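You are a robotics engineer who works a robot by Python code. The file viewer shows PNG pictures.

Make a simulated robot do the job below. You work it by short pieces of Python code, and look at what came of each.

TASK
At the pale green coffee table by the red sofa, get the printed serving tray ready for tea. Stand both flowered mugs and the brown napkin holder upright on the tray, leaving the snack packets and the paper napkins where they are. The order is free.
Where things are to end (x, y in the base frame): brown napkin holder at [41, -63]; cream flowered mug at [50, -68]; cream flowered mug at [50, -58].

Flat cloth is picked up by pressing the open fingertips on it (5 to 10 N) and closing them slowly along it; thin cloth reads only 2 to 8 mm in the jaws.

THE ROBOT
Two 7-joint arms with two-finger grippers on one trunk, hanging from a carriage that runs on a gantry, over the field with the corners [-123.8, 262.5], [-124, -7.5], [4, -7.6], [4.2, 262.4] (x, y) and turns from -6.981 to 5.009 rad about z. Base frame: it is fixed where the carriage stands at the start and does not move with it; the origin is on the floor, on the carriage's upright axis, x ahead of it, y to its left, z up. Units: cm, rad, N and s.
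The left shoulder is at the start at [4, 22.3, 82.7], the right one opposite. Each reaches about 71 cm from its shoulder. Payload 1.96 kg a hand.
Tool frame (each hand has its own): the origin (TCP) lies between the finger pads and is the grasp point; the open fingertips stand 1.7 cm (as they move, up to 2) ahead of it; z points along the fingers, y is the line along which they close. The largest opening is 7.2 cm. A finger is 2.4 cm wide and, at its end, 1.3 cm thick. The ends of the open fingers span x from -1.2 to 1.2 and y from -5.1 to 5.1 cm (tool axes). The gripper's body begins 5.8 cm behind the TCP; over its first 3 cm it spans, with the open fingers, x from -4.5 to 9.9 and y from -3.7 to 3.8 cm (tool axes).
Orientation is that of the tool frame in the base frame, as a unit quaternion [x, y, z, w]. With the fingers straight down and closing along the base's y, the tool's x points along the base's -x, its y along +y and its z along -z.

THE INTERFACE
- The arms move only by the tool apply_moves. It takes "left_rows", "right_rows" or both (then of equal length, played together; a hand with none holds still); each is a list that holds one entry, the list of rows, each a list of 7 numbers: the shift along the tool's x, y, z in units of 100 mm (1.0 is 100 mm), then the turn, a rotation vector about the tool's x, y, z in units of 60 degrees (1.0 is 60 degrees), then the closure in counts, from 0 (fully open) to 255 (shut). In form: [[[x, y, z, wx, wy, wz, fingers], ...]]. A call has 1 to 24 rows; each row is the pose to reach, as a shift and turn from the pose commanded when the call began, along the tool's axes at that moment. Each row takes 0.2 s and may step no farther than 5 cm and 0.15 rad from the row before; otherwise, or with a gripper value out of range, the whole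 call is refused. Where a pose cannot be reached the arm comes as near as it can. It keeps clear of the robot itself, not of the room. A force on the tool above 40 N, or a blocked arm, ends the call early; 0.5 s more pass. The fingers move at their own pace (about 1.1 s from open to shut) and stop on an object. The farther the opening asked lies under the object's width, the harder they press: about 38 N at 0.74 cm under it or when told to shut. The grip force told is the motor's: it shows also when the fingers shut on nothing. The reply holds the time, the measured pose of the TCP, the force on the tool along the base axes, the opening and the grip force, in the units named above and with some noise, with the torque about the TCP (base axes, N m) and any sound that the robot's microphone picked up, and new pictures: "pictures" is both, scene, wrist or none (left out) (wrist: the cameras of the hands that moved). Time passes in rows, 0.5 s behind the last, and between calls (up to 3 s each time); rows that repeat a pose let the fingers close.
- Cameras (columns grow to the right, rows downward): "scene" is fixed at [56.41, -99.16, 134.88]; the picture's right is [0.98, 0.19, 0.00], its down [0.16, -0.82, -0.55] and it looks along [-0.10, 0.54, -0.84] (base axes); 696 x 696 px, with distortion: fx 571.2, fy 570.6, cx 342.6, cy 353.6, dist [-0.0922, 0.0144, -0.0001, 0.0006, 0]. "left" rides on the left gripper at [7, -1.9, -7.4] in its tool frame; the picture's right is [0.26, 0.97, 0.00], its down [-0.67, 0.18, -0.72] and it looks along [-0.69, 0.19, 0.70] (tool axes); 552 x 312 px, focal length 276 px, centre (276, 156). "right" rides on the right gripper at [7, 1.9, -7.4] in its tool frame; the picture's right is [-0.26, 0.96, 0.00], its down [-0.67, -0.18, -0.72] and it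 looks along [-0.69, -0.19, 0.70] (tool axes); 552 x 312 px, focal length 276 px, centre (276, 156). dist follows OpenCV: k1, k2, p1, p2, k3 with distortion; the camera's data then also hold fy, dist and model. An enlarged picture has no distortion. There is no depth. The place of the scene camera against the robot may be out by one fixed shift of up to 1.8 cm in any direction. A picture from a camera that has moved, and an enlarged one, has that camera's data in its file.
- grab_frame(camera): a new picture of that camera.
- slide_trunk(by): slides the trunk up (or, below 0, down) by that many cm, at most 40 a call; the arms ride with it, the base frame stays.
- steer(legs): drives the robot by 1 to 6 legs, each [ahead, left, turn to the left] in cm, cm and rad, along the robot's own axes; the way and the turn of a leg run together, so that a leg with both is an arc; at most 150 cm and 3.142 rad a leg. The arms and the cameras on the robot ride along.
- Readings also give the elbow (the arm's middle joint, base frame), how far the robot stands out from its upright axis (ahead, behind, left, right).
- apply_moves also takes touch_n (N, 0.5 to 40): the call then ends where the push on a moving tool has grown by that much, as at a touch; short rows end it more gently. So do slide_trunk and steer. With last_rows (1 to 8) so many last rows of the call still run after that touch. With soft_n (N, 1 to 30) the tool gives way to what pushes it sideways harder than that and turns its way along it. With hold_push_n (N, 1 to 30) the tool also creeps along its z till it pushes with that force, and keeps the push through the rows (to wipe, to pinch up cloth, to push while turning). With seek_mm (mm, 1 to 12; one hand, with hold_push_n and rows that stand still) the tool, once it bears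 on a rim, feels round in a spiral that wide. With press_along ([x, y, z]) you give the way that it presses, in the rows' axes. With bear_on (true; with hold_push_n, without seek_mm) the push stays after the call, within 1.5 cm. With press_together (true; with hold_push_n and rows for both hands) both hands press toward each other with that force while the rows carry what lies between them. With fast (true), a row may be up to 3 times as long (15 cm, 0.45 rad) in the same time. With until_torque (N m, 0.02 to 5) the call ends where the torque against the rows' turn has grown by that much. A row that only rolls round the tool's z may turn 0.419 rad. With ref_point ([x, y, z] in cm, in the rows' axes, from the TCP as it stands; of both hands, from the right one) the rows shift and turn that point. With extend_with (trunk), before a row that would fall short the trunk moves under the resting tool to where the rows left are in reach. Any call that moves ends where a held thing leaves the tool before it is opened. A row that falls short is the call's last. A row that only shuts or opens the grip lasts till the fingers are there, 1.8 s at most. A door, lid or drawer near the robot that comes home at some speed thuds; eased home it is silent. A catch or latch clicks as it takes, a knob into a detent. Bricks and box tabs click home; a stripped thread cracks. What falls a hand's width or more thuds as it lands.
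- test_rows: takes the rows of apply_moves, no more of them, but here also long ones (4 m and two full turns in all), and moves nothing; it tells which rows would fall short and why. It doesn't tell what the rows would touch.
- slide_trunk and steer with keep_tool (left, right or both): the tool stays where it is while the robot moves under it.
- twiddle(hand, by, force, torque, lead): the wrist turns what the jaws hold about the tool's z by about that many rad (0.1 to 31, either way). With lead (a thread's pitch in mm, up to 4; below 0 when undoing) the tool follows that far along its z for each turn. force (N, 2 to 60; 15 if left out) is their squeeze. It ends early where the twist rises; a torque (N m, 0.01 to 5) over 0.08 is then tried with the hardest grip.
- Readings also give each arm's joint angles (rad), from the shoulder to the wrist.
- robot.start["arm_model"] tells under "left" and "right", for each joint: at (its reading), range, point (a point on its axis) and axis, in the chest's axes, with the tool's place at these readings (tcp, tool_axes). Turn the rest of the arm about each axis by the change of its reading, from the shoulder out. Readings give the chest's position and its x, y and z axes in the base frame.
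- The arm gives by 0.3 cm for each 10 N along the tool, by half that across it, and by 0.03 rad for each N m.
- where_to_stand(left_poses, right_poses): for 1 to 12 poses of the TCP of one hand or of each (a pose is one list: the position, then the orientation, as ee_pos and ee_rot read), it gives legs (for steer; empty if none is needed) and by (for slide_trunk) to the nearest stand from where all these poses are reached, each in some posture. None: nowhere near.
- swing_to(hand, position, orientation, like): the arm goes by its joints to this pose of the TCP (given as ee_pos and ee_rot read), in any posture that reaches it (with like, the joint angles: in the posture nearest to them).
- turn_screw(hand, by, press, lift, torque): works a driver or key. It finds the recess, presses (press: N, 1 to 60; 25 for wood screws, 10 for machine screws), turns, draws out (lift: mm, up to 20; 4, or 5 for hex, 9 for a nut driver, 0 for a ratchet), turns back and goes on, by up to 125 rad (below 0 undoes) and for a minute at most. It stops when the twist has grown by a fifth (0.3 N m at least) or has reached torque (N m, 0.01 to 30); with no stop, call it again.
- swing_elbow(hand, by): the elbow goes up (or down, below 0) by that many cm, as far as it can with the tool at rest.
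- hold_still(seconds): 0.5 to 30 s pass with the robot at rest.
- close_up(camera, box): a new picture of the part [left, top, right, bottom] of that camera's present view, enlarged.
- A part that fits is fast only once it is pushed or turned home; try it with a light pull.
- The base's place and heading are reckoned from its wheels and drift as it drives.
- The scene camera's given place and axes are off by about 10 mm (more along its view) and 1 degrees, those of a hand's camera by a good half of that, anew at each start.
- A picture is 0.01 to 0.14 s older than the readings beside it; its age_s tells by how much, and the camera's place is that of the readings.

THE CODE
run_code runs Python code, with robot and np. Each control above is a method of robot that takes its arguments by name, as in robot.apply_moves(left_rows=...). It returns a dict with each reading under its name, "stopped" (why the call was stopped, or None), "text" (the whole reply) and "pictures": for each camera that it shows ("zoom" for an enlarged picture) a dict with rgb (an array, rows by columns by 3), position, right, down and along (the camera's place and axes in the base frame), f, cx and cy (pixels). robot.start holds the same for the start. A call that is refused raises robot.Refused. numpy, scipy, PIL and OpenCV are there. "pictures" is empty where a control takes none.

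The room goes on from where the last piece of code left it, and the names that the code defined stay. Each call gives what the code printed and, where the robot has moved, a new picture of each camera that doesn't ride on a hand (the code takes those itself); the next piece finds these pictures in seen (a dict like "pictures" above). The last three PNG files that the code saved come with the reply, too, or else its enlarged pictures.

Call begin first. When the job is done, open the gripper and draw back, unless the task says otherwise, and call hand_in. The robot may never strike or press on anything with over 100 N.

Request:
begin()

```text
The code runs in /workdir/runs/start0.
clock: 0.0
left_ee_pos: [25.18, -4.35, 73.08]
left_ee_rot: [0.001, 1.0, 0.001, -0.001]
left_force: [-0.3, 0.4, 0.7]
left_moment: [-0.02, 0.0, 0.02]
left_finger_gap: 7.2
left_grasp_force: 0.0
left_joint angles: [2.414, -0.082, 1.389, 1.859, 1.033, -0.724, 0.497]
left_elbow: [21.37, 17.38, 101.43]
right_ee_pos: [32.24, -37.3, 77.26]
right_ee_rot: [0.0, 1.0, 0.0, 0.001]
right_force: [1.0, -0.8, 0.7]
right_moment: [0.02, -0.01, -0.03]
right_finger_gap: 7.19
right_grasp_force: 0.1
right_joint angles: [2.958, 0.084, -0.499, 1.972, -0.026, -0.969, -0.483]
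right_elbow: [11.07, -26.02, 107.64]
trunk travel left (down, up): [-15.0, 69.0]
robot x, y, heading: [-0.04, 0.23, 0.005]
stands out: [36.9, 9.4, 27.8, 42.6]
chest position: [-0.0, 0.12, 82.72]
chest axes: [[1.0, 0.0, 0.0], [0.0, 1.0, 0.0], [0.0, 0.0, 1.0]]
at 0 s; pictures: scene
```

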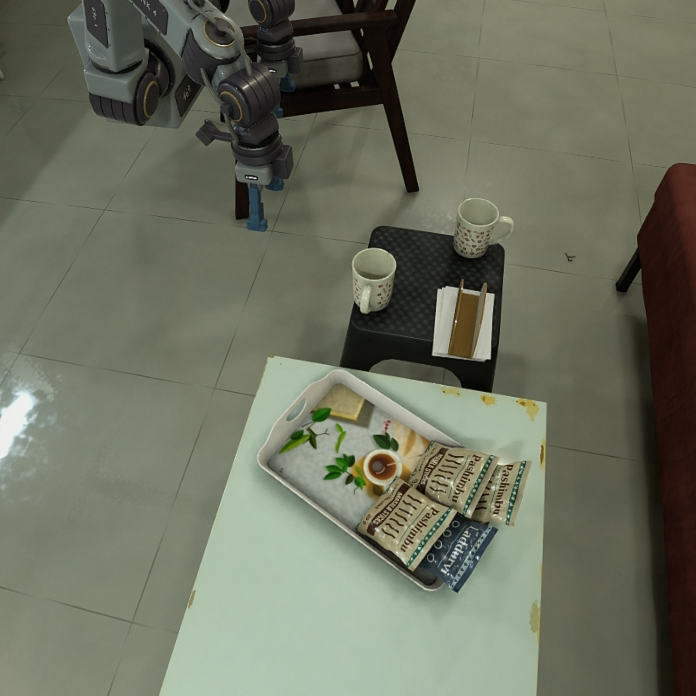

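```python
from PIL import Image
print({k:(v if k not in('pictures','text') else '...') for k,v in robot.start.items()})
for k,p in robot.start['pictures'].items(): print(k,{a:b for a,b in p.items() if a!='rgb'})
z=robot.close_up(camera='scene',box=[330,180,530,380])
print({a:b for a,b in z['pictures']['zoom'].items() if a!='rgb'})
Image.fromarray(z['pictures']['zoom']['rgb']).save('a.png')
z2=robot.close_up(camera='scene',box=[240,330,560,650])
Image.fromarray(z2['pictures']['zoom']['rgb']).save('b.png')
l=robot.grab_frame(camera='left');r=robot.grab_frame(camera='right')
Image.fromarray(np.vstack([l['pictures']['left']['rgb'],r['pictures']['right']['rgb']])).save('c.png')
for q in (l,r):
  for k,p in q['pictures'].items(): print(k,{a:b for a,b in p.items() if a!='rgb'})
```

```text
{'stopped': None, 'text': '...', 'clock': 0.0, 'left_ee_pos': [25.18, -4.35, 73.08], 'left_ee_rot': [0.001, 1.0, 0.001, -0.001], 'left_force': [-0.3, 0.4, 0.7], 'left_moment': [-0.02, 0.0, 0.02], 'left_finger_gap': 7.2, 'left_grasp_force': 0.0, 'left_joint angles': [2.414, -0.082, 1.389, 1.859, 1.033, -0.724, 0.497], 'left_elbow': [21.37, 17.38, 101.43], 'right_ee_pos': [32.24, -37.3, 77.26], 'right_ee_rot': [0.0, 1.0, 0.0, 0.001], 'right_force': [1.0, -0.8, 0.7], 'right_moment': [0.02, -0.01, -0.03], 'right_finger_gap': 7.19, 'right_grasp_force': 0.1, 'right_joint angles': [2.958, 0.084, -0.499, 1.972, -0.026, -0.969, -0.483], 'right_elbow': [11.07, -26.02, 107.64], 'trunk travel left (down, up)': [-15.0, 69.0], 'robot x, y, heading': [-0.04, 0.23, 0.005], 'stands out': [36.9, 9.4, 27.8, 42.6], 'chest position': [-0.0, 0.12, 82.72], 'chest axes': [[1.0, 0.0, 0.0], [0.0, 1.0, 0.0], [0.0, 0.0, 1.0]], 'pictures': '...', 'arm_model': {'left': {'at': [2.41362, -0.08255, 1.39015, 1.85895, 1.03254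, -0.72361, 0.49759], 'range': [[-1.15192, 2.96706], [-0.40143, 2.56563], [-2.56563, 2.56563], [0.03491, 2.51327], [-1.46608, 1.46608], [-2.00713, 2.00713], [-3.00197, 3.00197]], 'point': [[4.0, 15.79, 0.0], [4.0, 22.27, 0.0], [9.18, 21.62, 5.82], [21.5, 17.4, 18.89], [21.05, -2.29, 12.89], [25.09, -4.48, 7.69], [25.09, -4.48, 2.19]], 'axis': [[0.0, -1.0, 0.0], [-0.7465, 0.0, 0.6653], [-0.6631, 0.0824, -0.744], [0.7442, 0.1791, -0.6434], [0.6585, -0.3577, 0.6621], [-0.4773, -0.8787, 0.0], [0.0001, 0.0, 1.0]], 'slides': [False, False, False, False, False, False, False], 'tcp': [25.09, -4.48, -9.61], 'tool_axes': [[-1.0, 0.0, 0.0001], [0.0, 1.0, 0.0], [-0.0001, 0.0, -1.0]]}, 'right': {'at': [2.95868, 0.0836, -0.49916, 1.9724, -0.02635, -0.96866, -0.48346], 'range': [[-1.15192, 2.96706], [-0.40143, 2.56563], [-2.56563, 2.56563], [0.03491, 2.51327], [-1.46608, 1.46608], [-2.00713, 2.00713], [-3.00197, 3.00197]], 'point': [[4.0, -15.79, 0.0], [4.0, -22.27, 0.0], [5.42, -22.92, 7.66], [11.1, -25.77, 24.98], [27.12, -34.79, 15.72], [32.18, -37.45, 11.79], [32.18, -37.45, 6.29]], 'axis': [[0.0, -1.0, 0.0], [0.9833, 0.0, -0.1819], [0.1813, -0.0836, 0.9799], [0.4841, 0.8749, -0.015], [-0.5014, 0.2634, -0.8241], [-0.465, -0.8853, 0.0], [0.0, -0.0001, -1.0]], 'slides': [False, False, False, False, False, False, False], 'tcp': [32.19, -37.45, -5.51], 'tool_axes': [[-1.0, 0.0002, 0.0], [0.0002, 1.0, -0.0001], [0.0, -0.0001, -1.0]]}}}
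scene {'position': array([ 56.41, -99.16, 134.88]), 'right': array([0.9814, 0.1918, 0.    ]), 'down': array([ 0.1605, -0.8215, -0.5472]), 'along': array([-0.1049,  0.5371, -0.837 ]), 'f': 571.2, 'cx': 342.6, 'cy': 353.6, 'fy': 570.6, 'dist': array([-0.0922,  0.0144, -0.0001,  0.0006,  0.    ]), 'model': 'radial', 'age_s': 0.069}
right {'position': array([ 25.07, -35.57,  84.51]), 'right': array([ 2.631e-01,  9.647e-01, -6.000e-04]), 'down': array([ 0.6742, -0.1835,  0.7154]), 'along': array([ 0.6901, -0.1886, -0.6987]), 'f': 275.9, 'cx': 276.0, 'cy': 156.0, 'age_s': 0.049}
left {'position': array([18.23, -6.53, 80.43]), 'right': array([-2.620e-01,  9.651e-01,  9.000e-04]), 'down': array([0.6738, 0.1822, 0.7162]), 'along': array([ 0.691 ,  0.1882, -0.698 ]), 'f': 275.9, 'cx': 276.0, 'cy': 156.0, 'age_s': 0.047}
{'position': array([ 56.41, -99.16, 134.88]), 'right': array([0.9814, 0.1918, 0.    ]), 'down': array([ 0.1605, -0.8215, -0.5472]), 'along': array([-0.1049,  0.5371, -0.837 ]), 'f': 1952.3, 'cx': 43.7, 'cy': 604.7, 'age_s': 0.069}
left {'position': array([18.23, -6.53, 80.43]), 'right': array([-2.620e-01,  9.651e-01,  9.000e-04]), 'down': array([0.6738, 0.1822, 0.7162]), 'along': array([ 0.691 ,  0.1882, -0.698 ]), 'f': 275.9, 'cx': 276.0, 'cy': 156.0, 'age_s': 0.047}
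right {'position': array([ 25.07, -35.57,  84.51]), 'right': array([ 2.631e-01,  9.647e-01, -6.000e-04]), 'down': array([ 0.6742, -0.1835,  0.7154]), 'along': array([ 0.6901, -0.1886, -0.6987]), 'f': 275.9, 'cx': 276.0, 'cy': 156.0, 'age_s': 0.049}
at 0 s; pictures: a.png, b.png, c.png
```

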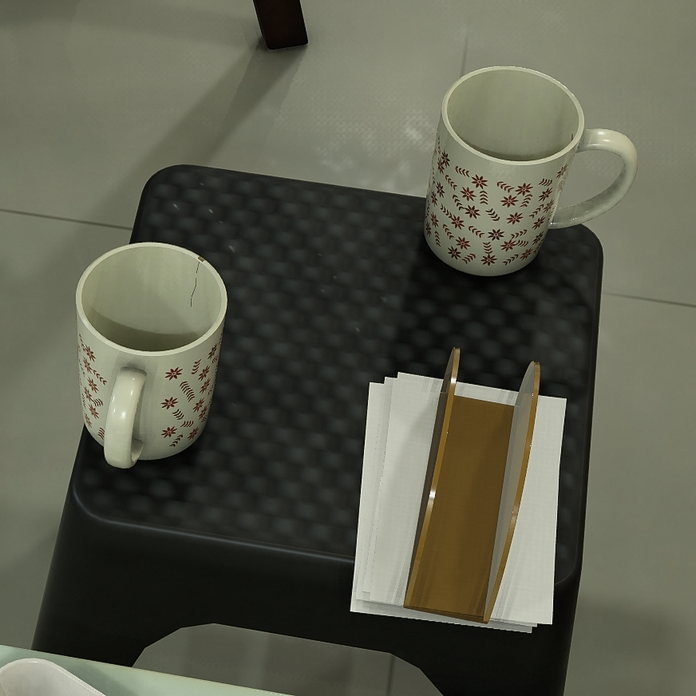

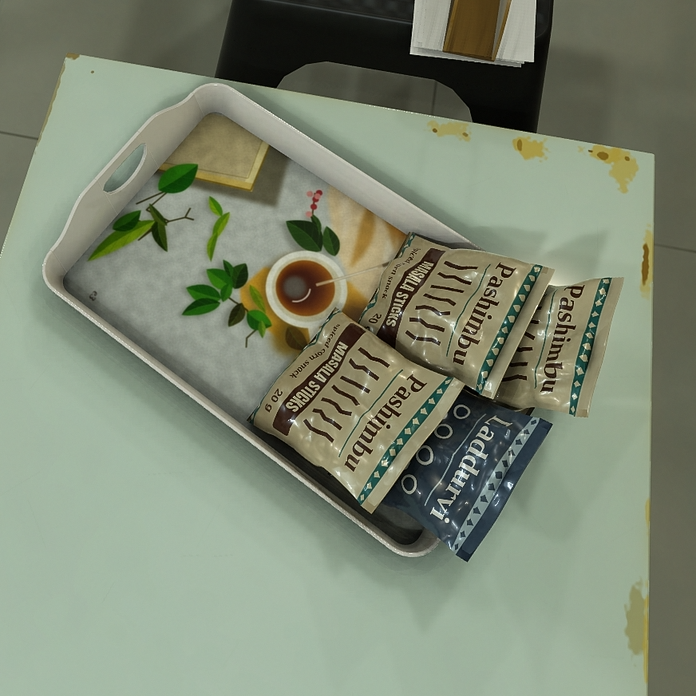

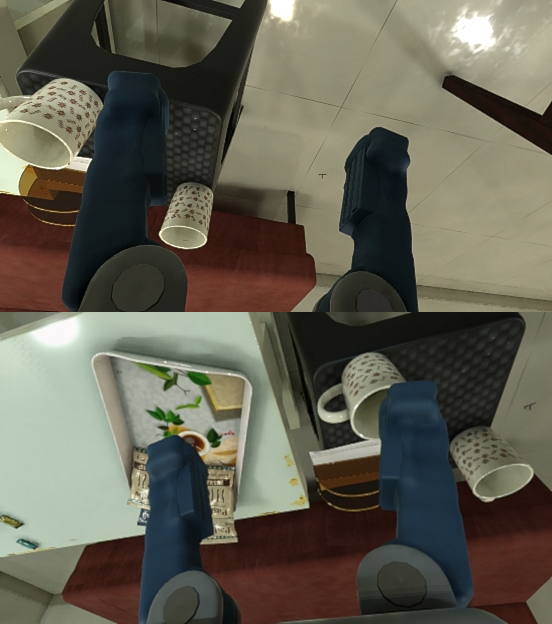

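```python
import cv2
from scipy.spatial.transform import Rotation as R
from PIL import ImageDraw
def ray(p,u,v):
    if 'dist' in p and p.get('dist') is not None:
        K=np.array([[p['f'],0,p['cx']],[0,p.get('fy',p['f']),p['cy']],[0,0,1.]])
        x,y=cv2.undistortPoints(np.array([[[u,v]]],float),K,np.array(p['dist'],float))[0,0]
    else:
        x=(u-p['cx'])/p['f'];y=(v-p['cy'])/p['f']
    d=np.array(p['along'])+x*np.array(p['right'])+y*np.array(p['down'])
    return np.array(p['position'],float),d/np.linalg.norm(d)
def atz(p,u,v,z):
    o,d=ray(p,u,v);return o+d*(z-o[2])/d[2]
def proj(p,X):
    X=np.atleast_2d(np.array(X,float))-p['position']
    c=np.stack([X@p['right'],X@p['down'],X@p['along']],1)
    if p.get('dist') is not None:
        K=np.array([[p['f'],0,p['cx']],[0,p.get('fy',p['f']),p['cy']],[0,0,1.]])
        return cv2.projectPoints(c,np.zeros(3),np.zeros(3),K,np.array(p['dist'],float))[0][:,0]
    return np.stack([p['cx']+p['f']*c[:,0]/c[:,2],p['cy']+p['f']*c[:,1]/c[:,2]],1)
def tri(*rays):
    A=np.zeros((3,3));b=np.zeros(3)
    for o,d in rays:
        M=np.eye(3)-np.outer(d,d);A+=M;b+=M@o
    X=np.linalg.solve(A,b)
    return X.round(2),[round(float(np.linalg.norm(np.cross(X-o,d))),2) for o,d in rays]
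def zoom(cam,box,name=None):
    p=robot.close_up(camera=cam,box=box)['pictures']['zoom']
    if name: Image.fromarray(p['rgb']).save(name)
    return p
def grab(cam,name=None,s=2):
    p=robot.grab_frame(camera=cam)['pictures'][cam]
    if name:
        im=Image.fromarray(p['rgb']);im.resize((im.width*s,im.height*s),Image.LANCZOS).save(name)
    return p
Z1=z['pictures']['zoom'];Z2=z2['pictures']['zoom']
S0=robot.start['pictures']['scene']
R0=grab('right','a.png');L0=grab('left','b.png')
Z3=zoom('scene',[340,235,420,315],'c.png')
```

```text
at 0 s; pictures: a.png, b.png, c.png
```

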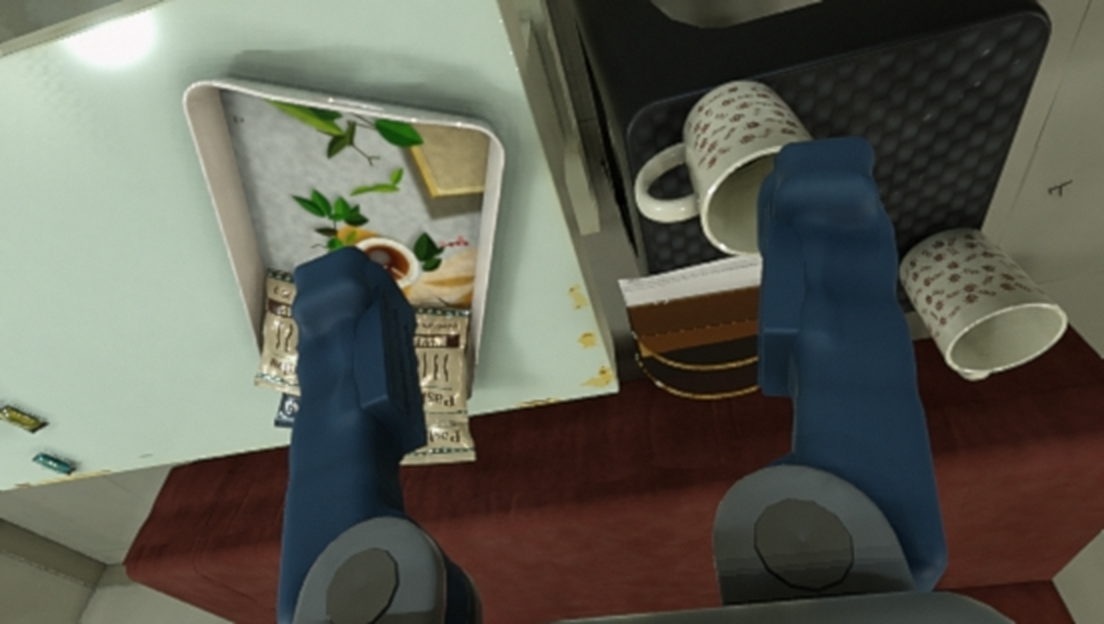

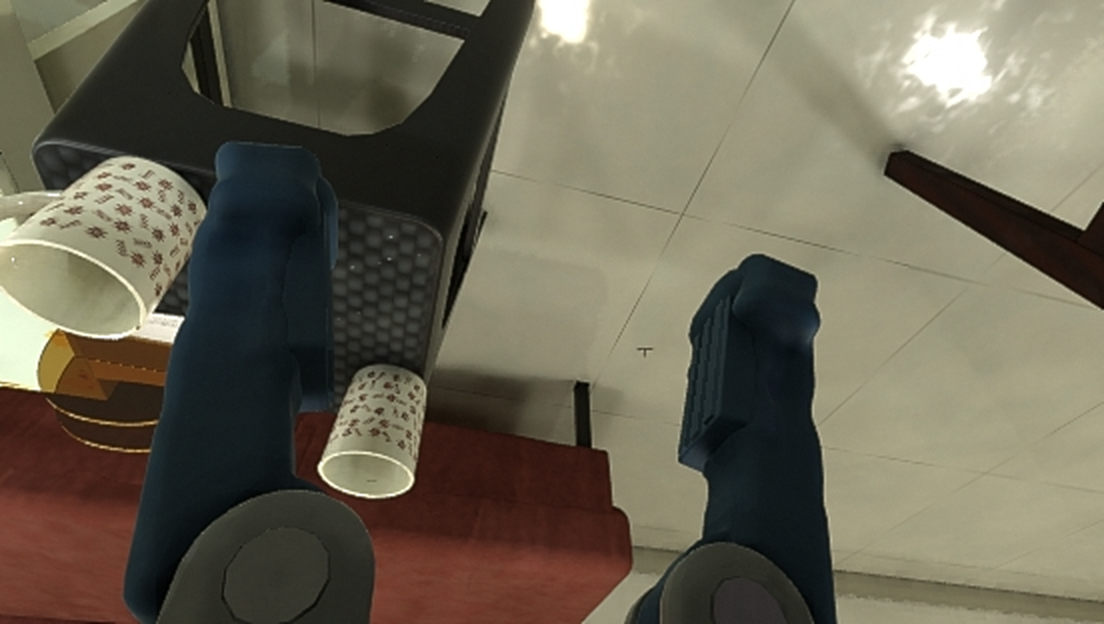

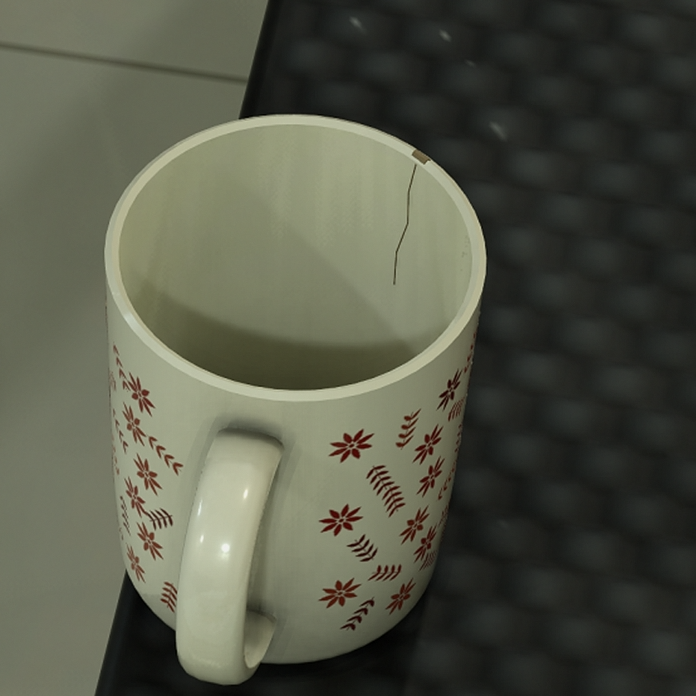

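```python
def h(p,u,v): return ray(p,u/2,v/2)
print('table corner',tri(ray(Z2,655,154),h(R0,618,391)))
print('mugB rim',tri(ray(Z1,513,114),h(R0,1005,338),h(L0,367,473)), tri(h(R0,1005,338),h(L0,367,473)))
print('mugA rim',tri(ray(Z1,152,296),h(L0,70,288)))
print('napkin corner',tri(ray(Z1,351,611),h(R0,619,280)))
print('tray mark',tri(ray(Z2,93,296),h(R0,238,120)))
print('tray red',tri(ray(Z2,316,197),h(R0,462,243)))
print('yellow corner',tri(ray(Z2,251,190),h(R0,433,196)))
print('stool corner',tri(ray(Z1,150,172),h(R0,1043,20),h(L0,438,225)))
print('stool corner',tri(ray(Z1,78,510),h(R0,635,112),h(L0,38,148)))
print('floor mark',tri(ray(S0,570,257),h(R0,1060,188),h(L0,645,350)))
```

```text
table corner (array([ 84.28, -42.71,  41.42]), [0.08, 0.08])
mugB rim (array([ 66.24, -10.18,  56.  ]), [0.39, 0.73, 0.51]) (array([ 64.58, -10.53,  56.84]), [0.31, 0.31])
mugA rim (array([ 48.21, -28.46,  56.22]), [0.36, 0.36])
napkin corner (array([ 61.7 , -38.74,  44.94]), [0.13, 0.13])
tray mark (array([ 38.88, -65.42,  42.39]), [0.23, 0.23])
tray red (array([ 55.5 , -52.92,  42.05]), [0.11, 0.11])
yellow corner (array([ 49.83, -53.39,  42.05]), [0.19, 0.19])
stool corner (array([45.51, -8.17, 45.76]), [0.11, 0.16, 0.07])
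stool corner (array([ 45.55, -35.04,  45.68]), [0.4, 0.83, 0.62])
floor mark (array([104.62,  39.16,  -1.42]), [0.41, 1.14, 0.77])
at 0 s; pictures: none, as the robot has not moved
```

```python
def circ(P):
    P=np.array(P)[:,:2];A=np.c_[2*P,np.ones(len(P))];s=np.linalg.lstsq(A,(P**2).sum(1),rcond=None)[0]
    return s[:2].round(2),round(2*np.sqrt(s[2]+s[0]**2+s[1]**2),2)
print('A',circ([atz(Z3,u,v,56) for u,v in [(105,250),(290,114),(487,258),(300,402),(160,152),(440,172),(160,358),(440,357)]]))
print('B',circ([atz(Z1,u,v,56) for u,v in [(441,110),(510,66),(585,118),(515,164)]]))
print('handleA',atz(Z3,250,435,54.5),atz(Z3,212,600,52),'handleB',atz(Z1,585,140,54.5),atz(Z1,637,160,52))
print('holder base',[atz(Z1,u,v,46).round(1) for u,v in [(405,608),(490,622),(455,396),(515,405)]])
def top(p,z,x0,x1,y0,y1,s=15):
    xs=np.arange(x0,x1,1/s);ys=np.arange(y1,y0,-1/s)
    X,Y=np.meshgrid(xs,ys);uv=proj(p,np.c_[X.ravel(),Y.ravel(),np.full(X.size,z)]).reshape(*X.shape,2).astype('f4')
    im=Image.fromarray(cv2.remap(p['rgb'],uv[...,0],uv[...,1],cv2.INTER_CUBIC))
    d=ImageDraw.Draw(im)
    for x in range(int(np.ceil(x0/5)*5),int(x1),5):
        d.line([((x-x0)*s,0),((x-x0)*s,8)],fill='red');d.text(((x-x0)*s,10),str(x),fill='red')
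    for y in range(int(np.ceil(y0/5)*5),int(y1),5):
        d.line([(0,(y1-y)*s),(8,(y1-y)*s)],fill='red');d.text((10,(y1-y)*s),str(y),fill='red')
    return im,d,(lambda x,y:((x-x0)*s,(y1-y)*s))
im,d,f=top(Z2,42.1,30,85,-90,-40,16)
for (x,y),r in [((41,-63),1),((50,-68),4),((50,-58),4)]:
    d.ellipse([f(x-r,y+r),f(x+r,y-r)],outline='blue',width=2)
im.save('a.png')
Z4=zoom('scene',[420,270,510,370],'b.png')
```

```text
A (array([ 48.41, -28.1 ]), np.float64(8.16))
B (array([ 66.63, -10.11]), np.float64(8.19))
handleA [ 48.15549432 -31.91601835  54.5       ] [ 47.86596392 -34.47897097  52.        ] handleB [71.08163914 -9.78764404 54.5       ] [74.65148093 -8.11789109 52.        ]
holder base [array([ 64.6, -38.6,  46. ]), array([ 69.2, -38.6,  46. ]), array([ 66.1, -23.2,  46. ]), array([ 69.6, -23.2,  46. ])]
at 0 s; pictures: a.png, b.png
```

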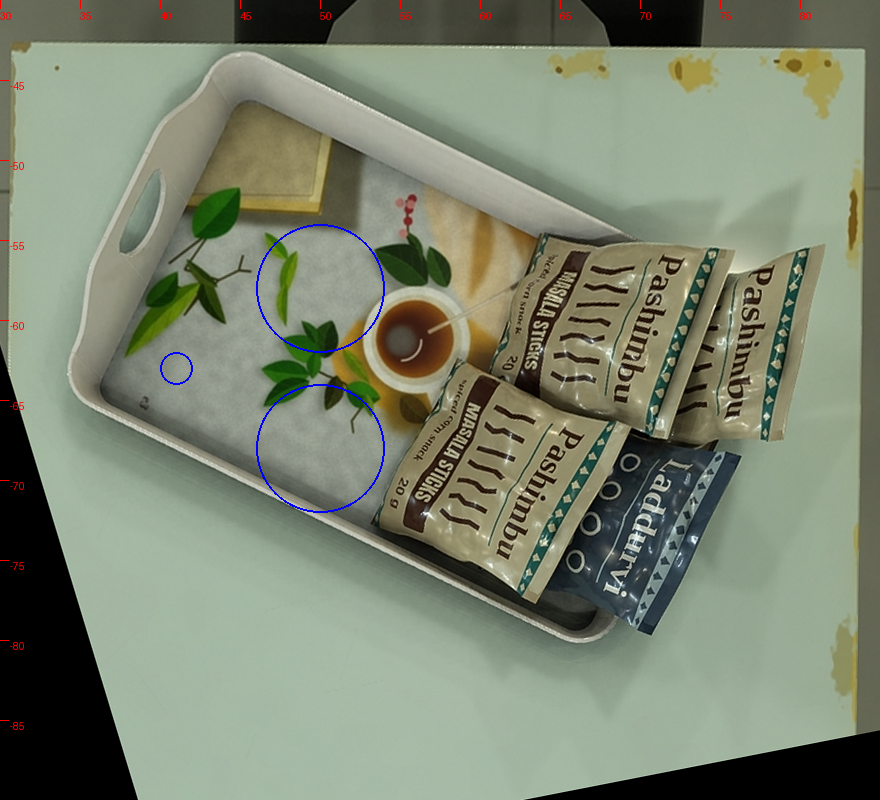

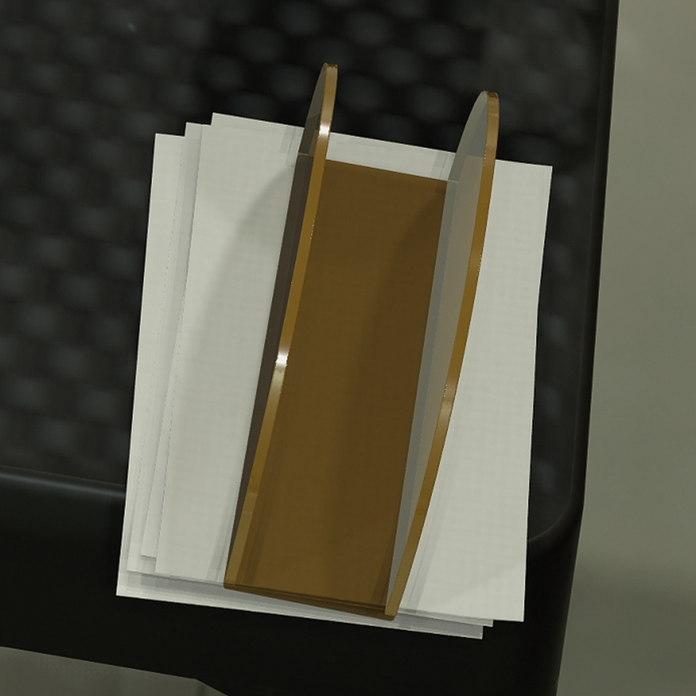

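```python
from scipy.optimize import least_squares
AM=robot.start['arm_model']
def fk(hand,q,pts=False):
    m=AM[hand];T=np.eye(4);P=[]
    for i in range(7):
        a=np.array(m['axis'][i]);a=a/np.linalg.norm(a);p=np.array(m['point'][i])
        P.append(T[:3,:3]@p+T[:3,3])
        Rm=R.from_rotvec(a*(q[i]-m['at'][i])).as_matrix()
        Ti=np.eye(4);Ti[:3,:3]=Rm;Ti[:3,3]=p-Rm@p;T=T@Ti
    pos=T[:3,:3]@np.array(m['tcp'])+T[:3,3];rot=T[:3,:3]@np.array(m['tool_axes']).T
    return (pos,rot,np.array(P)) if pts else (pos,rot)
def ik(hand,pos,rot,chest,head,q0=None,n=12):
    Rc=R.from_euler('z',head).as_matrix();p=Rc.T@(np.array(pos)-chest);r=Rc.T@rot.as_matrix()
    rg=np.array(AM[hand]['range']);out=[];rng=np.random.default_rng(0)
    for k in range(n):
        s=np.array(q0 if q0 is not None else AM[hand]['at']) if k==0 else rng.uniform(rg[:,0],rg[:,1])
        s=np.clip(s,rg[:,0]+.03,rg[:,1]-.03)
        def f(q):
            a,b=fk(hand,q);return np.r_[a-p,30*R.from_matrix(b@r.T).as_rotvec(),0.01*(q-s)]
        o=least_squares(f,s,bounds=(rg[:,0]+.02,rg[:,1]-.02),max_nfev=60)
        out.append((np.linalg.norm(o.fun[:6]),o.x))
    return out
def down(yaw,tilt=0,tdir=0):
    # yaw (deg): way the camera looks (= -tool x); tilt (deg): fingers lean toward azimuth tdir
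    r=R.from_euler('z',yaw,degrees=True)*R.from_quat([0,1,0,0])
    a=np.radians(tdir);ax=np.array([np.sin(a),-np.cos(a),0])
    return R.from_rotvec(ax*np.radians(tilt))*r
print(down(0,30,0).as_matrix().round(2))
st=robot.start
G={'left':0,'right':0}
def show(r,hand='right'):
    print('stop',r['stopped'],'pos',r[hand+'_ee_pos'],'rot',r[hand+'_ee_rot'],'F',r[hand+'_force'],'M',r[hand+'_moment'],'gap',r[hand+'_finger_gap'],r[hand+'_grasp_force'],'q',r[hand+'_joint angles'],'elb',r[hand+'_elbow'],'chest',r['chest position'],r['robot x, y, heading'])
    for l in r['text'].split('\n'):
        if any(w in l.lower() for w in('sound','heard','short','thud','click')): print('  >>',l)
for nm,P in dict(m1=[47.7,-64.8,51],m2=[47.5,-55,51],hold=[42.5,-60,47],A=[44.5,-28,54.5],B=[62.7,-10,54.5],H=[67,-31,51]).items():
    for yaw in (-50,0):
        w=robot.where_to_stand(right_poses=[list(P)+list(down(yaw).as_quat())])
        print(nm,yaw,w['text'])
```

```text
[[-0.87  0.    0.5 ]
 [ 0.    1.    0.  ]
 [-0.5   0.   -0.87]]
m1 -50 legs: [[3.69, -7.64, 0.0], [0.0, 0.0, 0.262]]
by: -10.0
m1 0 legs: [[3.69, -7.64, 0.0], [0.0, 0.0, 0.262]]
by: -10.0
m2 -50 legs: [[3.69, -7.64, 0.0], [0.0, 0.0, 0.262]]
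by: -10.0
m2 0 legs: [[3.69, -7.64, 0.0], [0.0, 0.0, 0.262]]
by: -10.0
hold -50 legs: [[3.69, -7.64, 0.0], [0.0, 0.0, 0.262]]
by: -10.0
hold 0 legs: [[3.69, -7.64, 0.0], [0.0, 0.0, 0.262]]
by: -10.0
A -50 legs: []
by: 0.0
A 0 legs: []
by: 0.0
B -50 legs: [[0.0, 0.0, 1.047]]
by: 0.0
B 0 legs: [[0.0, 0.0, 1.047]]
by: 0.0
H -50 legs: [[3.69, -7.64, 0.0], [0.0, 0.0, 1.047]]
by: -10.0
H 0 legs: [[3.69, -7.64, 0.0], [0.0, 0.0, 1.047]]
by: -10.0
at 0 s; pictures: scene
```

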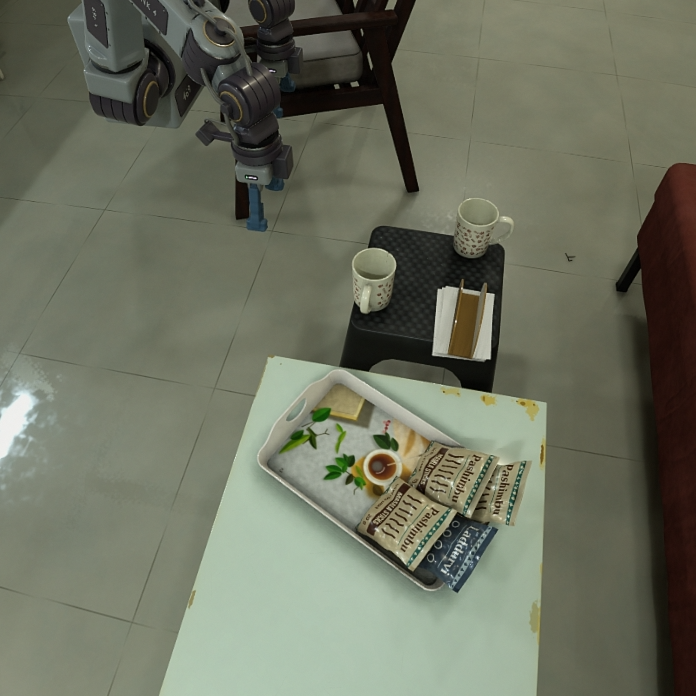

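```python
def pose(hand='right'):
    return np.array(st[hand+'_ee_pos']),R.from_quat(st[hand+'_ee_rot'])
def mkrows(hand,pos=None,rot=None,g=None,step=3.0,astep=0.11,nmin=1,ease=True):
    p0,r0=pose(hand)
    dp=np.zeros(3) if pos is None else r0.inv().apply(np.array(pos,float)-p0)
    dr=np.zeros(3) if rot is None else (r0.inv()*rot).as_rotvec()
    k=1.5 if ease else 1
    n=max(nmin,int(np.ceil(k*np.linalg.norm(dp)/step)),int(np.ceil(k*np.linalg.norm(dr)/astep)))
    n=min(n,24)
    t=np.arange(1,n+1)/n
    s=3*t**2-2*t**3 if ease else t
    if np.diff(np.r_[0,s]).max()*np.linalg.norm(dr)>0.148 or np.diff(np.r_[0,s]).max()*np.linalg.norm(dp)>4.9: s=t
    g=G[hand] if g is None else g
    return [list(dp*a/10)+list(dr*a/(np.pi/3))+[g] for a in s]
def move(pos=None,rot=None,g=None,hand='right',step=3.0,astep=0.11,nmin=1,ease=True,test=True,quiet=False,**kw):
    global st
    rows=mkrows(hand,pos,rot,g,step,astep,nmin,ease)
    if test:
        t=robot.test_rows(**{hand+'_rows':[rows]})
        if TESTOK not in t['text']:
            print('TEST:',t['text']);raise RuntimeError('short')
    st=robot.apply_moves(**{hand+'_rows':[rows]},**kw)
    if g is not None:G[hand]=g
    if not quiet or st['stopped']: show(st,hand)
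    return st
def rel(d,hand='right',**kw): return move(pose(hand)[0]+np.array(d,float),hand=hand,**kw)
print(atz(S0,241,218,0),atz(S0,412,190,0))
t=robot.test_rows(right_rows=[mkrows('right',[30,-52,72],down(-35,-10,-35))]);print(t)
```

```text
[-4.62911995 34.5097979   0.        ] [50.23172731 59.46294496  0.        ]
{'stopped': None, 'text': 'every row is in reach', 'every row is in reach': '', 'pictures': {}}
at 0 s; pictures: scene
```

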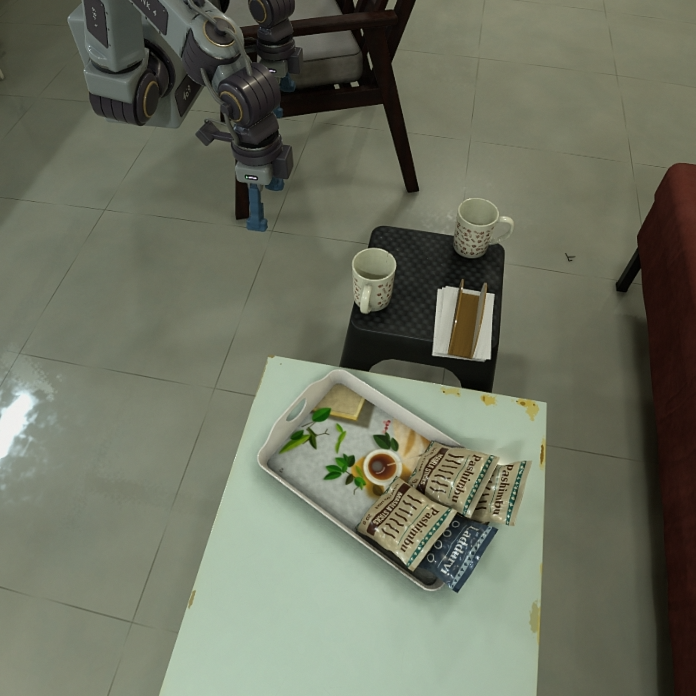

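```python
TESTOK='every row is in reach'
V=[]
def view(name=None):
    global st
    st=robot.hold_still(seconds=0.5)
    p=grab('right',name);p['tcp']=pose();V.append(p);return p
V.append(dict(R0,tcp=pose()))
move([35,-54,68],down(-15,0,0));view('a.png')
move([33,-52,62],down(-30,-10,-30));view('b.png')
```

```text
stop None pos [34.87, -54.18, 67.96] rot [0.131, 0.991, -0.002, -0.002] F [0.1, 0.2, -0.1] M [0.0, 0.04, -0.01] gap 7.19 0.2 q [2.512, 0.532, -0.632, 1.389, -0.021, -0.953, -0.522] elb [18.61, -37.02, 98.54] chest [-0.0, 0.12, 82.72] [-0.04, 0.23, 0.005]
stop None pos [32.86, -51.96, 61.85] rot [0.258, 0.962, 0.022, -0.083] F [-0.2, -0.1, 0.3] M [0.0, 0.0, 0.0] gap 7.19 0.2 q [2.365, 0.595, -0.52, 1.393, 0.072, -0.977, -0.3] elb [20.33, -37.96, 96.05] chest [-0.0, 0.12, 82.72] [-0.04, 0.23, 0.005]
at 5 s; pictures: scene, a.png, b.png
```

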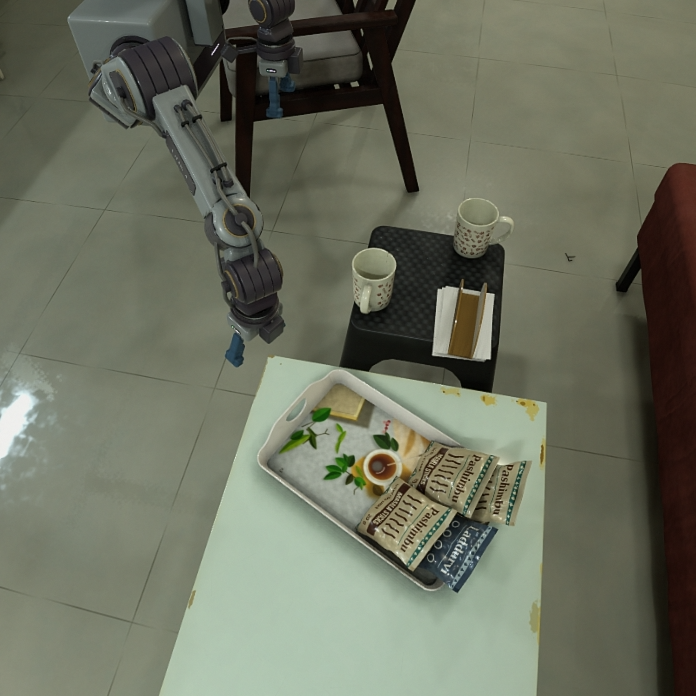

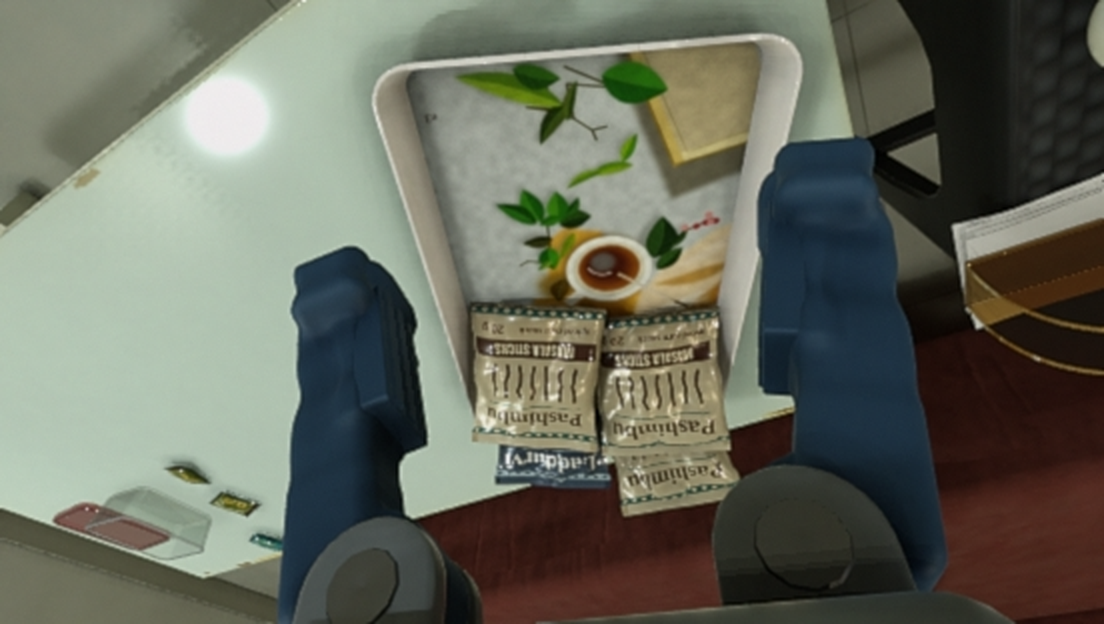

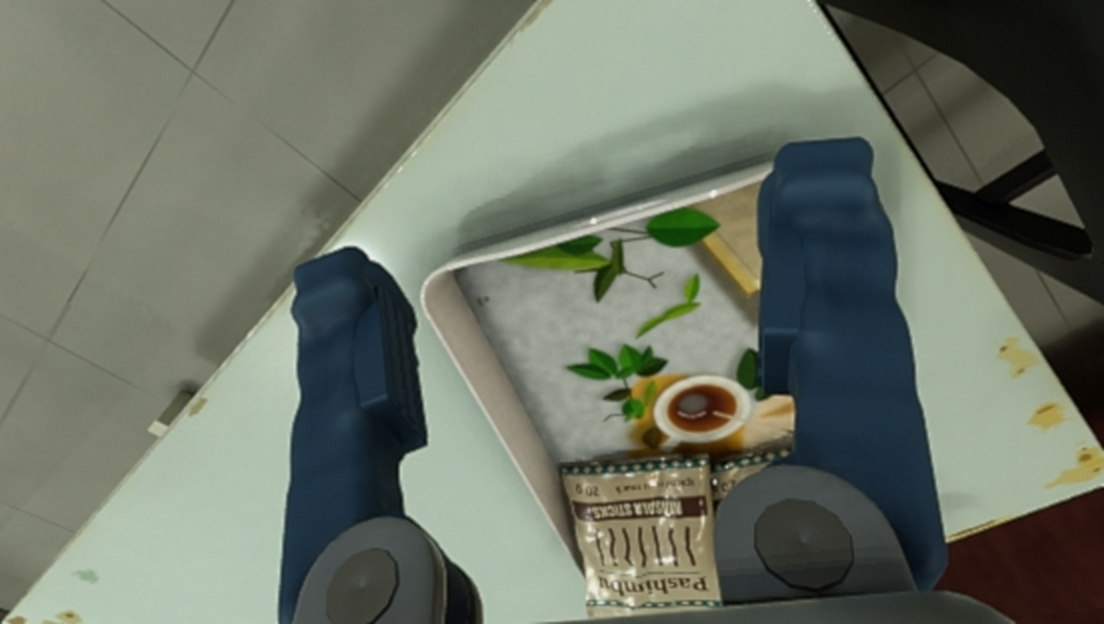

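```python
move([43,-46,68],down(-70,-10,-70));view('a.png')
move([46,-36,68],down(20,0,0));view('b.png')
```

```text
stop None pos [43.23, -45.9, 67.85] rot [0.572, 0.815, 0.048, -0.072] F [-0.1, 0.2, 0.1] M [0.02, -0.04, 0.0] gap 7.19 0.1 q [2.288, 0.55, -0.141, 1.089, 0.354, -1.21, 0.396] elb [22.38, -36.3, 94.98] chest [-0.0, 0.12, 82.72] [-0.04, 0.23, 0.005]
stop None pos [45.77, -36.14, 68.29] rot [-0.173, 0.985, 0.002, 0.001] F [0.6, -0.3, 0.8] M [-0.03, 0.01, 0.0] gap 7.19 0.1 q [2.377, 0.185, -0.307, 1.41, -0.148, -0.946, -0.578] elb [23.57, -28.09, 99.07] chest [-0.0, 0.13, 82.72] [-0.04, 0.23, 0.005]
at 13 s; pictures: scene, a.png, b.png
```

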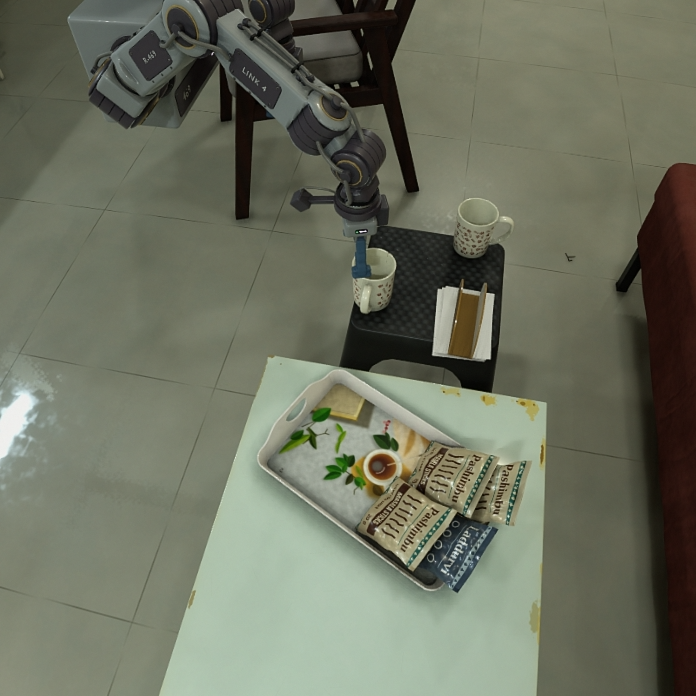

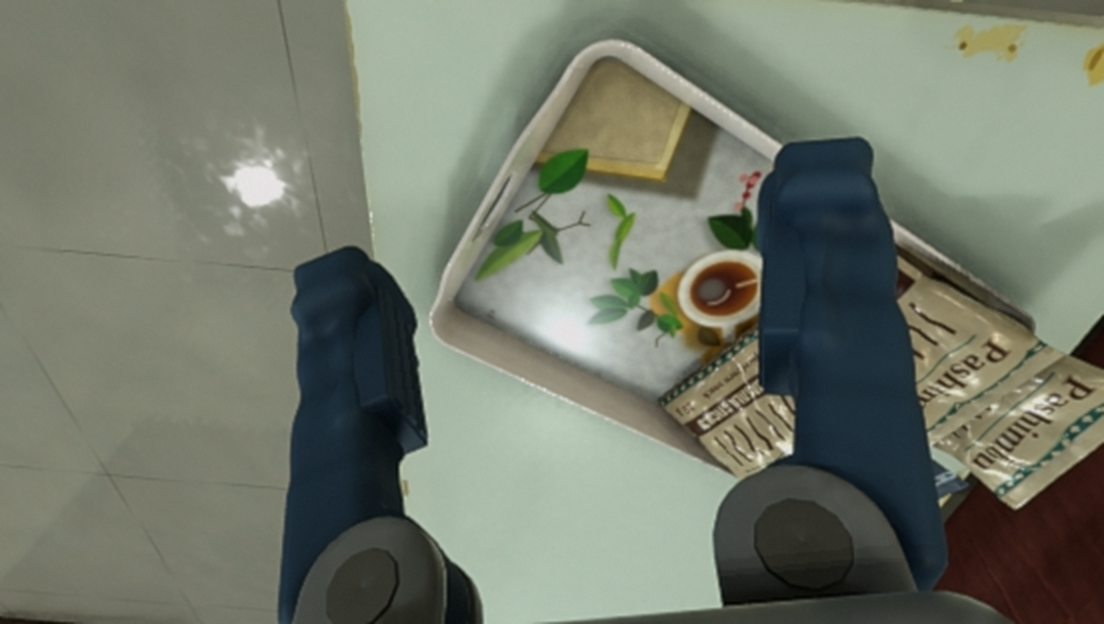

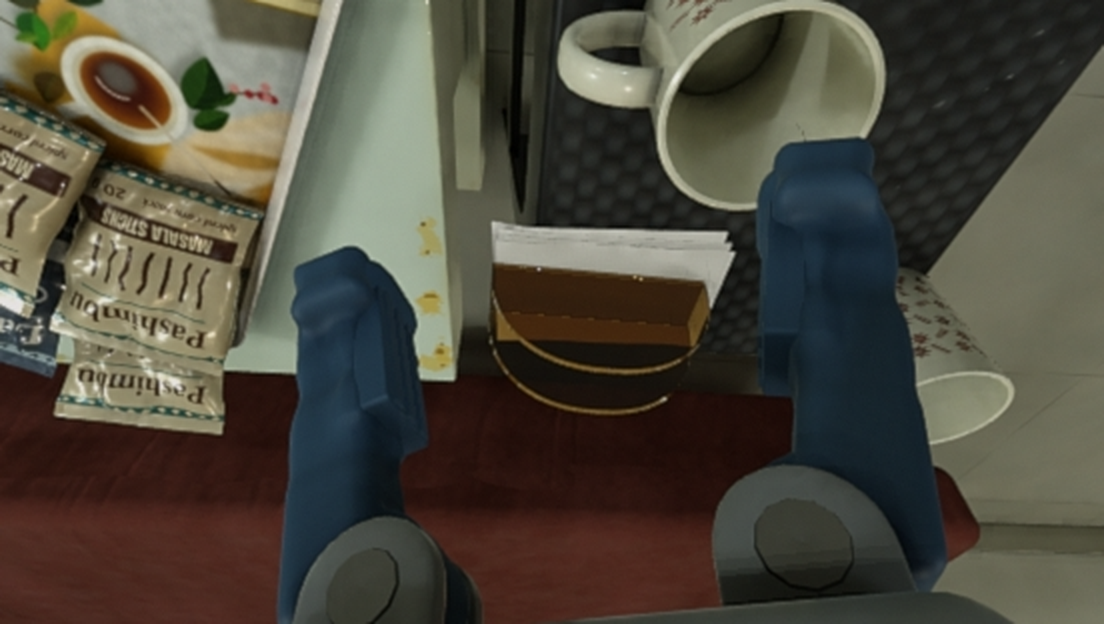

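```python
obs={'mark':[(Z2,93,296),(0,238,120),(1,431,118),(2,483,301),(3,491,316)],
'yel':[(Z2,251,191),(0,433,196),(1,676,165),(2,749,294),(3,664,180)],
'l1':[(Z2,211,260),(1,569,186),(2,638,335),(3,615,268),(0,351,192)],
'l2':[(Z2,198,164),(1,667,89),(2,719,225),(3,588,150),(0,423,142)],
'l3':[(Z2,183,314),(1,496,207),(2,566,367),(3,588,323),(0,291,196)],
'spot':[(Z2,297,287),(1,603,262),(2,693,404),(3,711,290),(4,117,76)],
'tc':[(Z2,655,154),(0,618,391),(4,455,380)],
'nap':[(Z1,351,611),(0,619,280),(1,952,225),(4,492,222)],
'p1':[(Z2,586,417),(1,624,515),(3,1017,507),(4,55,415)],
'p2':[(Z2,623,278),(0,474,461),(4,222,433)],
'chip':[(S0,191,598),(1,86,179),(2,197,407)],
'floor':[(S0,570,257),(0,1060,188)],
'napfar':[(Z1,369,382),(4,727,232)],
'hb0':[(Z1,405,607),(4,493,264)],
'mB':[(Z1,513,114),(0,1005,338)],
'mA':[(Z1,152,296),(4,772,104)],
}
def corr(p,c):
    M=np.array([p['right'],p['down'],p['along']]).T
    M2=M@R.from_rotvec(c[3:]).as_matrix()
    q=dict(p);q['position']=np.array(p['position'])+M@c[:3];q['right'],q['down'],q['along']=M2.T
    return q
def BA(obs):
    names=list(obs)
    def gr(o): return ray(V[o[0]],o[1]/2,o[2]/2) if isinstance(o[0],int) else ray(*o)
    X0=np.array([tri(*[gr(o) for o in obs[n]])[0] for n in names])
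    nv=len(V)
    def f(x):
        cw,cs=x[:6],x[6:12];dv=x[12:12+6*nv].reshape(-1,6);X=x[12+6*nv:].reshape(-1,3);r=[]
        VV=[corr(corr(V[i],cw),dv[i]) for i in range(nv)]
        for n,Xi in zip(names,X):
            for o in obs[n]:
                if isinstance(o[0],int): r+=list((proj(VV[o[0]],Xi)[0]-np.array(o[1:])/2)/0.7)
                else: r+=list((proj(corr(o[0],cs),Xi)[0]-np.array(o[1:]))/(o[0]['f']/900))
        return np.r_[r,cw[:3]/0.4,cw[3:]/0.008,cs[:3]/1.2,cs[3:]/0.015,(dv[:,:3]/0.08).ravel(),(dv[:,3:]/0.003).ravel()]
    o=least_squares(f,np.r_[np.zeros(12+6*nv),X0.ravel()],loss='soft_l1')
    print('rms',np.sqrt(np.mean(o.fun**2)),'cw',o.x[:6].round(3),'cs',o.x[6:12].round(3))
    X=o.x[12+6*nv:].reshape(-1,3)
    for n,a,b in zip(names,X,X0):print(n,a.round(2),b)
    return o.x[:6],o.x[6:12],dict(zip(names,X))
CW,CS,PT=BA(obs)
```

```text
rms 0.4119749348189841 cw [-0.426 -0.016  0.085  0.002  0.005  0.003] cs [ 0.054 -0.817 -0.07  -0.008 -0.008 -0.01 ]
mark [ 38.6  -65.53  42.44] [ 38.83 -65.43  42.51]
yel [ 49.46 -53.5   42.3 ] [ 49.81 -53.43  42.13]
l1 [ 47.35 -60.44  42.21] [ 47.63 -60.39  42.12]
l2 [ 44.36 -52.06  42.37] [ 44.67 -51.95  42.25]
l3 [ 46.06 -65.6   42.42] [ 46.34 -65.55  42.4 ]
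spot [ 54.55 -61.46  42.43] [ 54.93 -61.43  42.31]
tc [ 83.42 -42.69  41.95] [ 84.3  -42.69  41.44]
nap [ 61.   -38.97  45.51] [ 61.66 -38.72  44.99]
p1 [ 76.12 -70.55  52.2 ] [ 76.57 -70.68  52.13]
p2 [ 78.4  -59.57  51.91] [ 79.01 -59.77  51.79]
chip [ 30.2  -88.83  42.09] [ 30.41 -88.5   42.41]
floor [102.75  38.48  -0.73] [105.5   41.    -3.56]
napfar [ 60.02 -23.46  46.39] [ 61.04 -22.54  45.21]
hb0 [ 63.75 -38.83  46.67] [ 64.53 -38.6   46.06]
mB [ 65.43 -10.11  55.94] [66.75 -9.1  55.  ]
mA [ 47.38 -27.88  55.58] [ 48.13 -26.76  54.34]
at 13 s; pictures: none, as the robot has not moved
```

```python
cS=lambda p:corr(p,CS)
cW=lambda p:corr(p,CW)
W=[cW(v) for v in V]
zt=42.35
print('floor edge V1 left',[atz(W[1],u/2,v/2,zt).round(1)[:2] for u,v in [(408,85),(430,160),(466,290)]])
print('floor edge V1 right',[atz(W[1],u/2,v/2,zt).round(1)[:2] for u,v in [(760,60),(741,170),(719,300)]])
print('floor edge V3',[atz(W[3],u/2,v/2,zt).round(1)[:2] for u,v in [(456,300),(470,312),(560,355),(655,398),(490,240),(540,155),(592,68),(620,62),(700,113),(765,158)]])
print('floor edge Z2',[atz(cS(Z2),u,v,zt).round(1)[:2] for u,v in [(63,282),(110,228),(160,170),(205,116),(225,115),(300,165),(400,228)]])
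print('holder',[atz(cS(Z1),u,v,46.5).round(1) for u,v in [(405,608),(490,622),(455,396),(515,405)]])
print('holder4',[atz(cS(Z4),u,v,46.5).round(1) for u,v in [(223,586),(393,620),(299,154),(447,181)]])
print('holder W4',[atz(W[4],u/2,v/2,46.5).round(1) for u,v in [(493,264),(703,282),(508,312),(686,325)]])
im,d,f=top(W[3],zt,30,65,-78,-42,22)
im2,d2,f=top(cS(Z2),zt,30,65,-78,-42,22)
for dd in(d,d2):
  for (x,y),r in [((41,-63),.5),((50,-68),4.1),((50,-58),4.1)]:
    dd.ellipse([f(x-r,y+r),f(x+r,y-r)],outline='blue',width=2)
Image.fromarray(np.hstack([np.array(im),np.array(im2)])).save('a.png')
Z5=zoom('right',[230,100,390,220],'b.png')
```

```text
floor edge V1 left [array([ 36.3, -65.3]), array([ 40.9, -67.3]), array([ 51.7, -72.4])]
floor edge V1 right [array([ 45.5, -46.7]), array([ 52.1, -49.7]), array([ 63.2, -54.9])]
floor edge V3 [array([ 35.9, -64.6]), array([ 36.9, -65.6]), array([ 44.2, -69.1]), array([ 52.7, -72.9]), array([ 38.3, -59.1]), array([ 41.4, -52.7]), array([ 44. , -47.3]), array([ 45.6, -46.8]), array([ 50.7, -49.2]), array([ 55.4, -51.5])]
floor edge Z2 [array([ 35.9, -64.9]), array([ 38.4, -59.4]), array([ 41.3, -53.2]), array([ 44. , -47.2]), array([ 45.7, -46.7]), array([ 53.1, -50.3]), array([ 62.4, -54.4])]
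holder [array([ 63.7, -38.8,  46.5]), array([ 68.3, -38.8,  46.5]), array([ 65. , -23.6,  46.5]), array([ 68.5, -23.6,  46.5])]
holder4 [array([ 63.6, -38.8,  46.5]), array([ 68.2, -38.9,  46.5]), array([ 64.2, -23.5,  46.5]), array([ 68.4, -23.7,  46.5])]
holder W4 [array([ 64. , -38.8,  46.5]), array([ 64.5, -23.8,  46.5]), array([ 68.7, -37.7,  46.5]), array([ 69. , -23.9,  46.5])]
at 13 s; pictures: a.png, b.png
```

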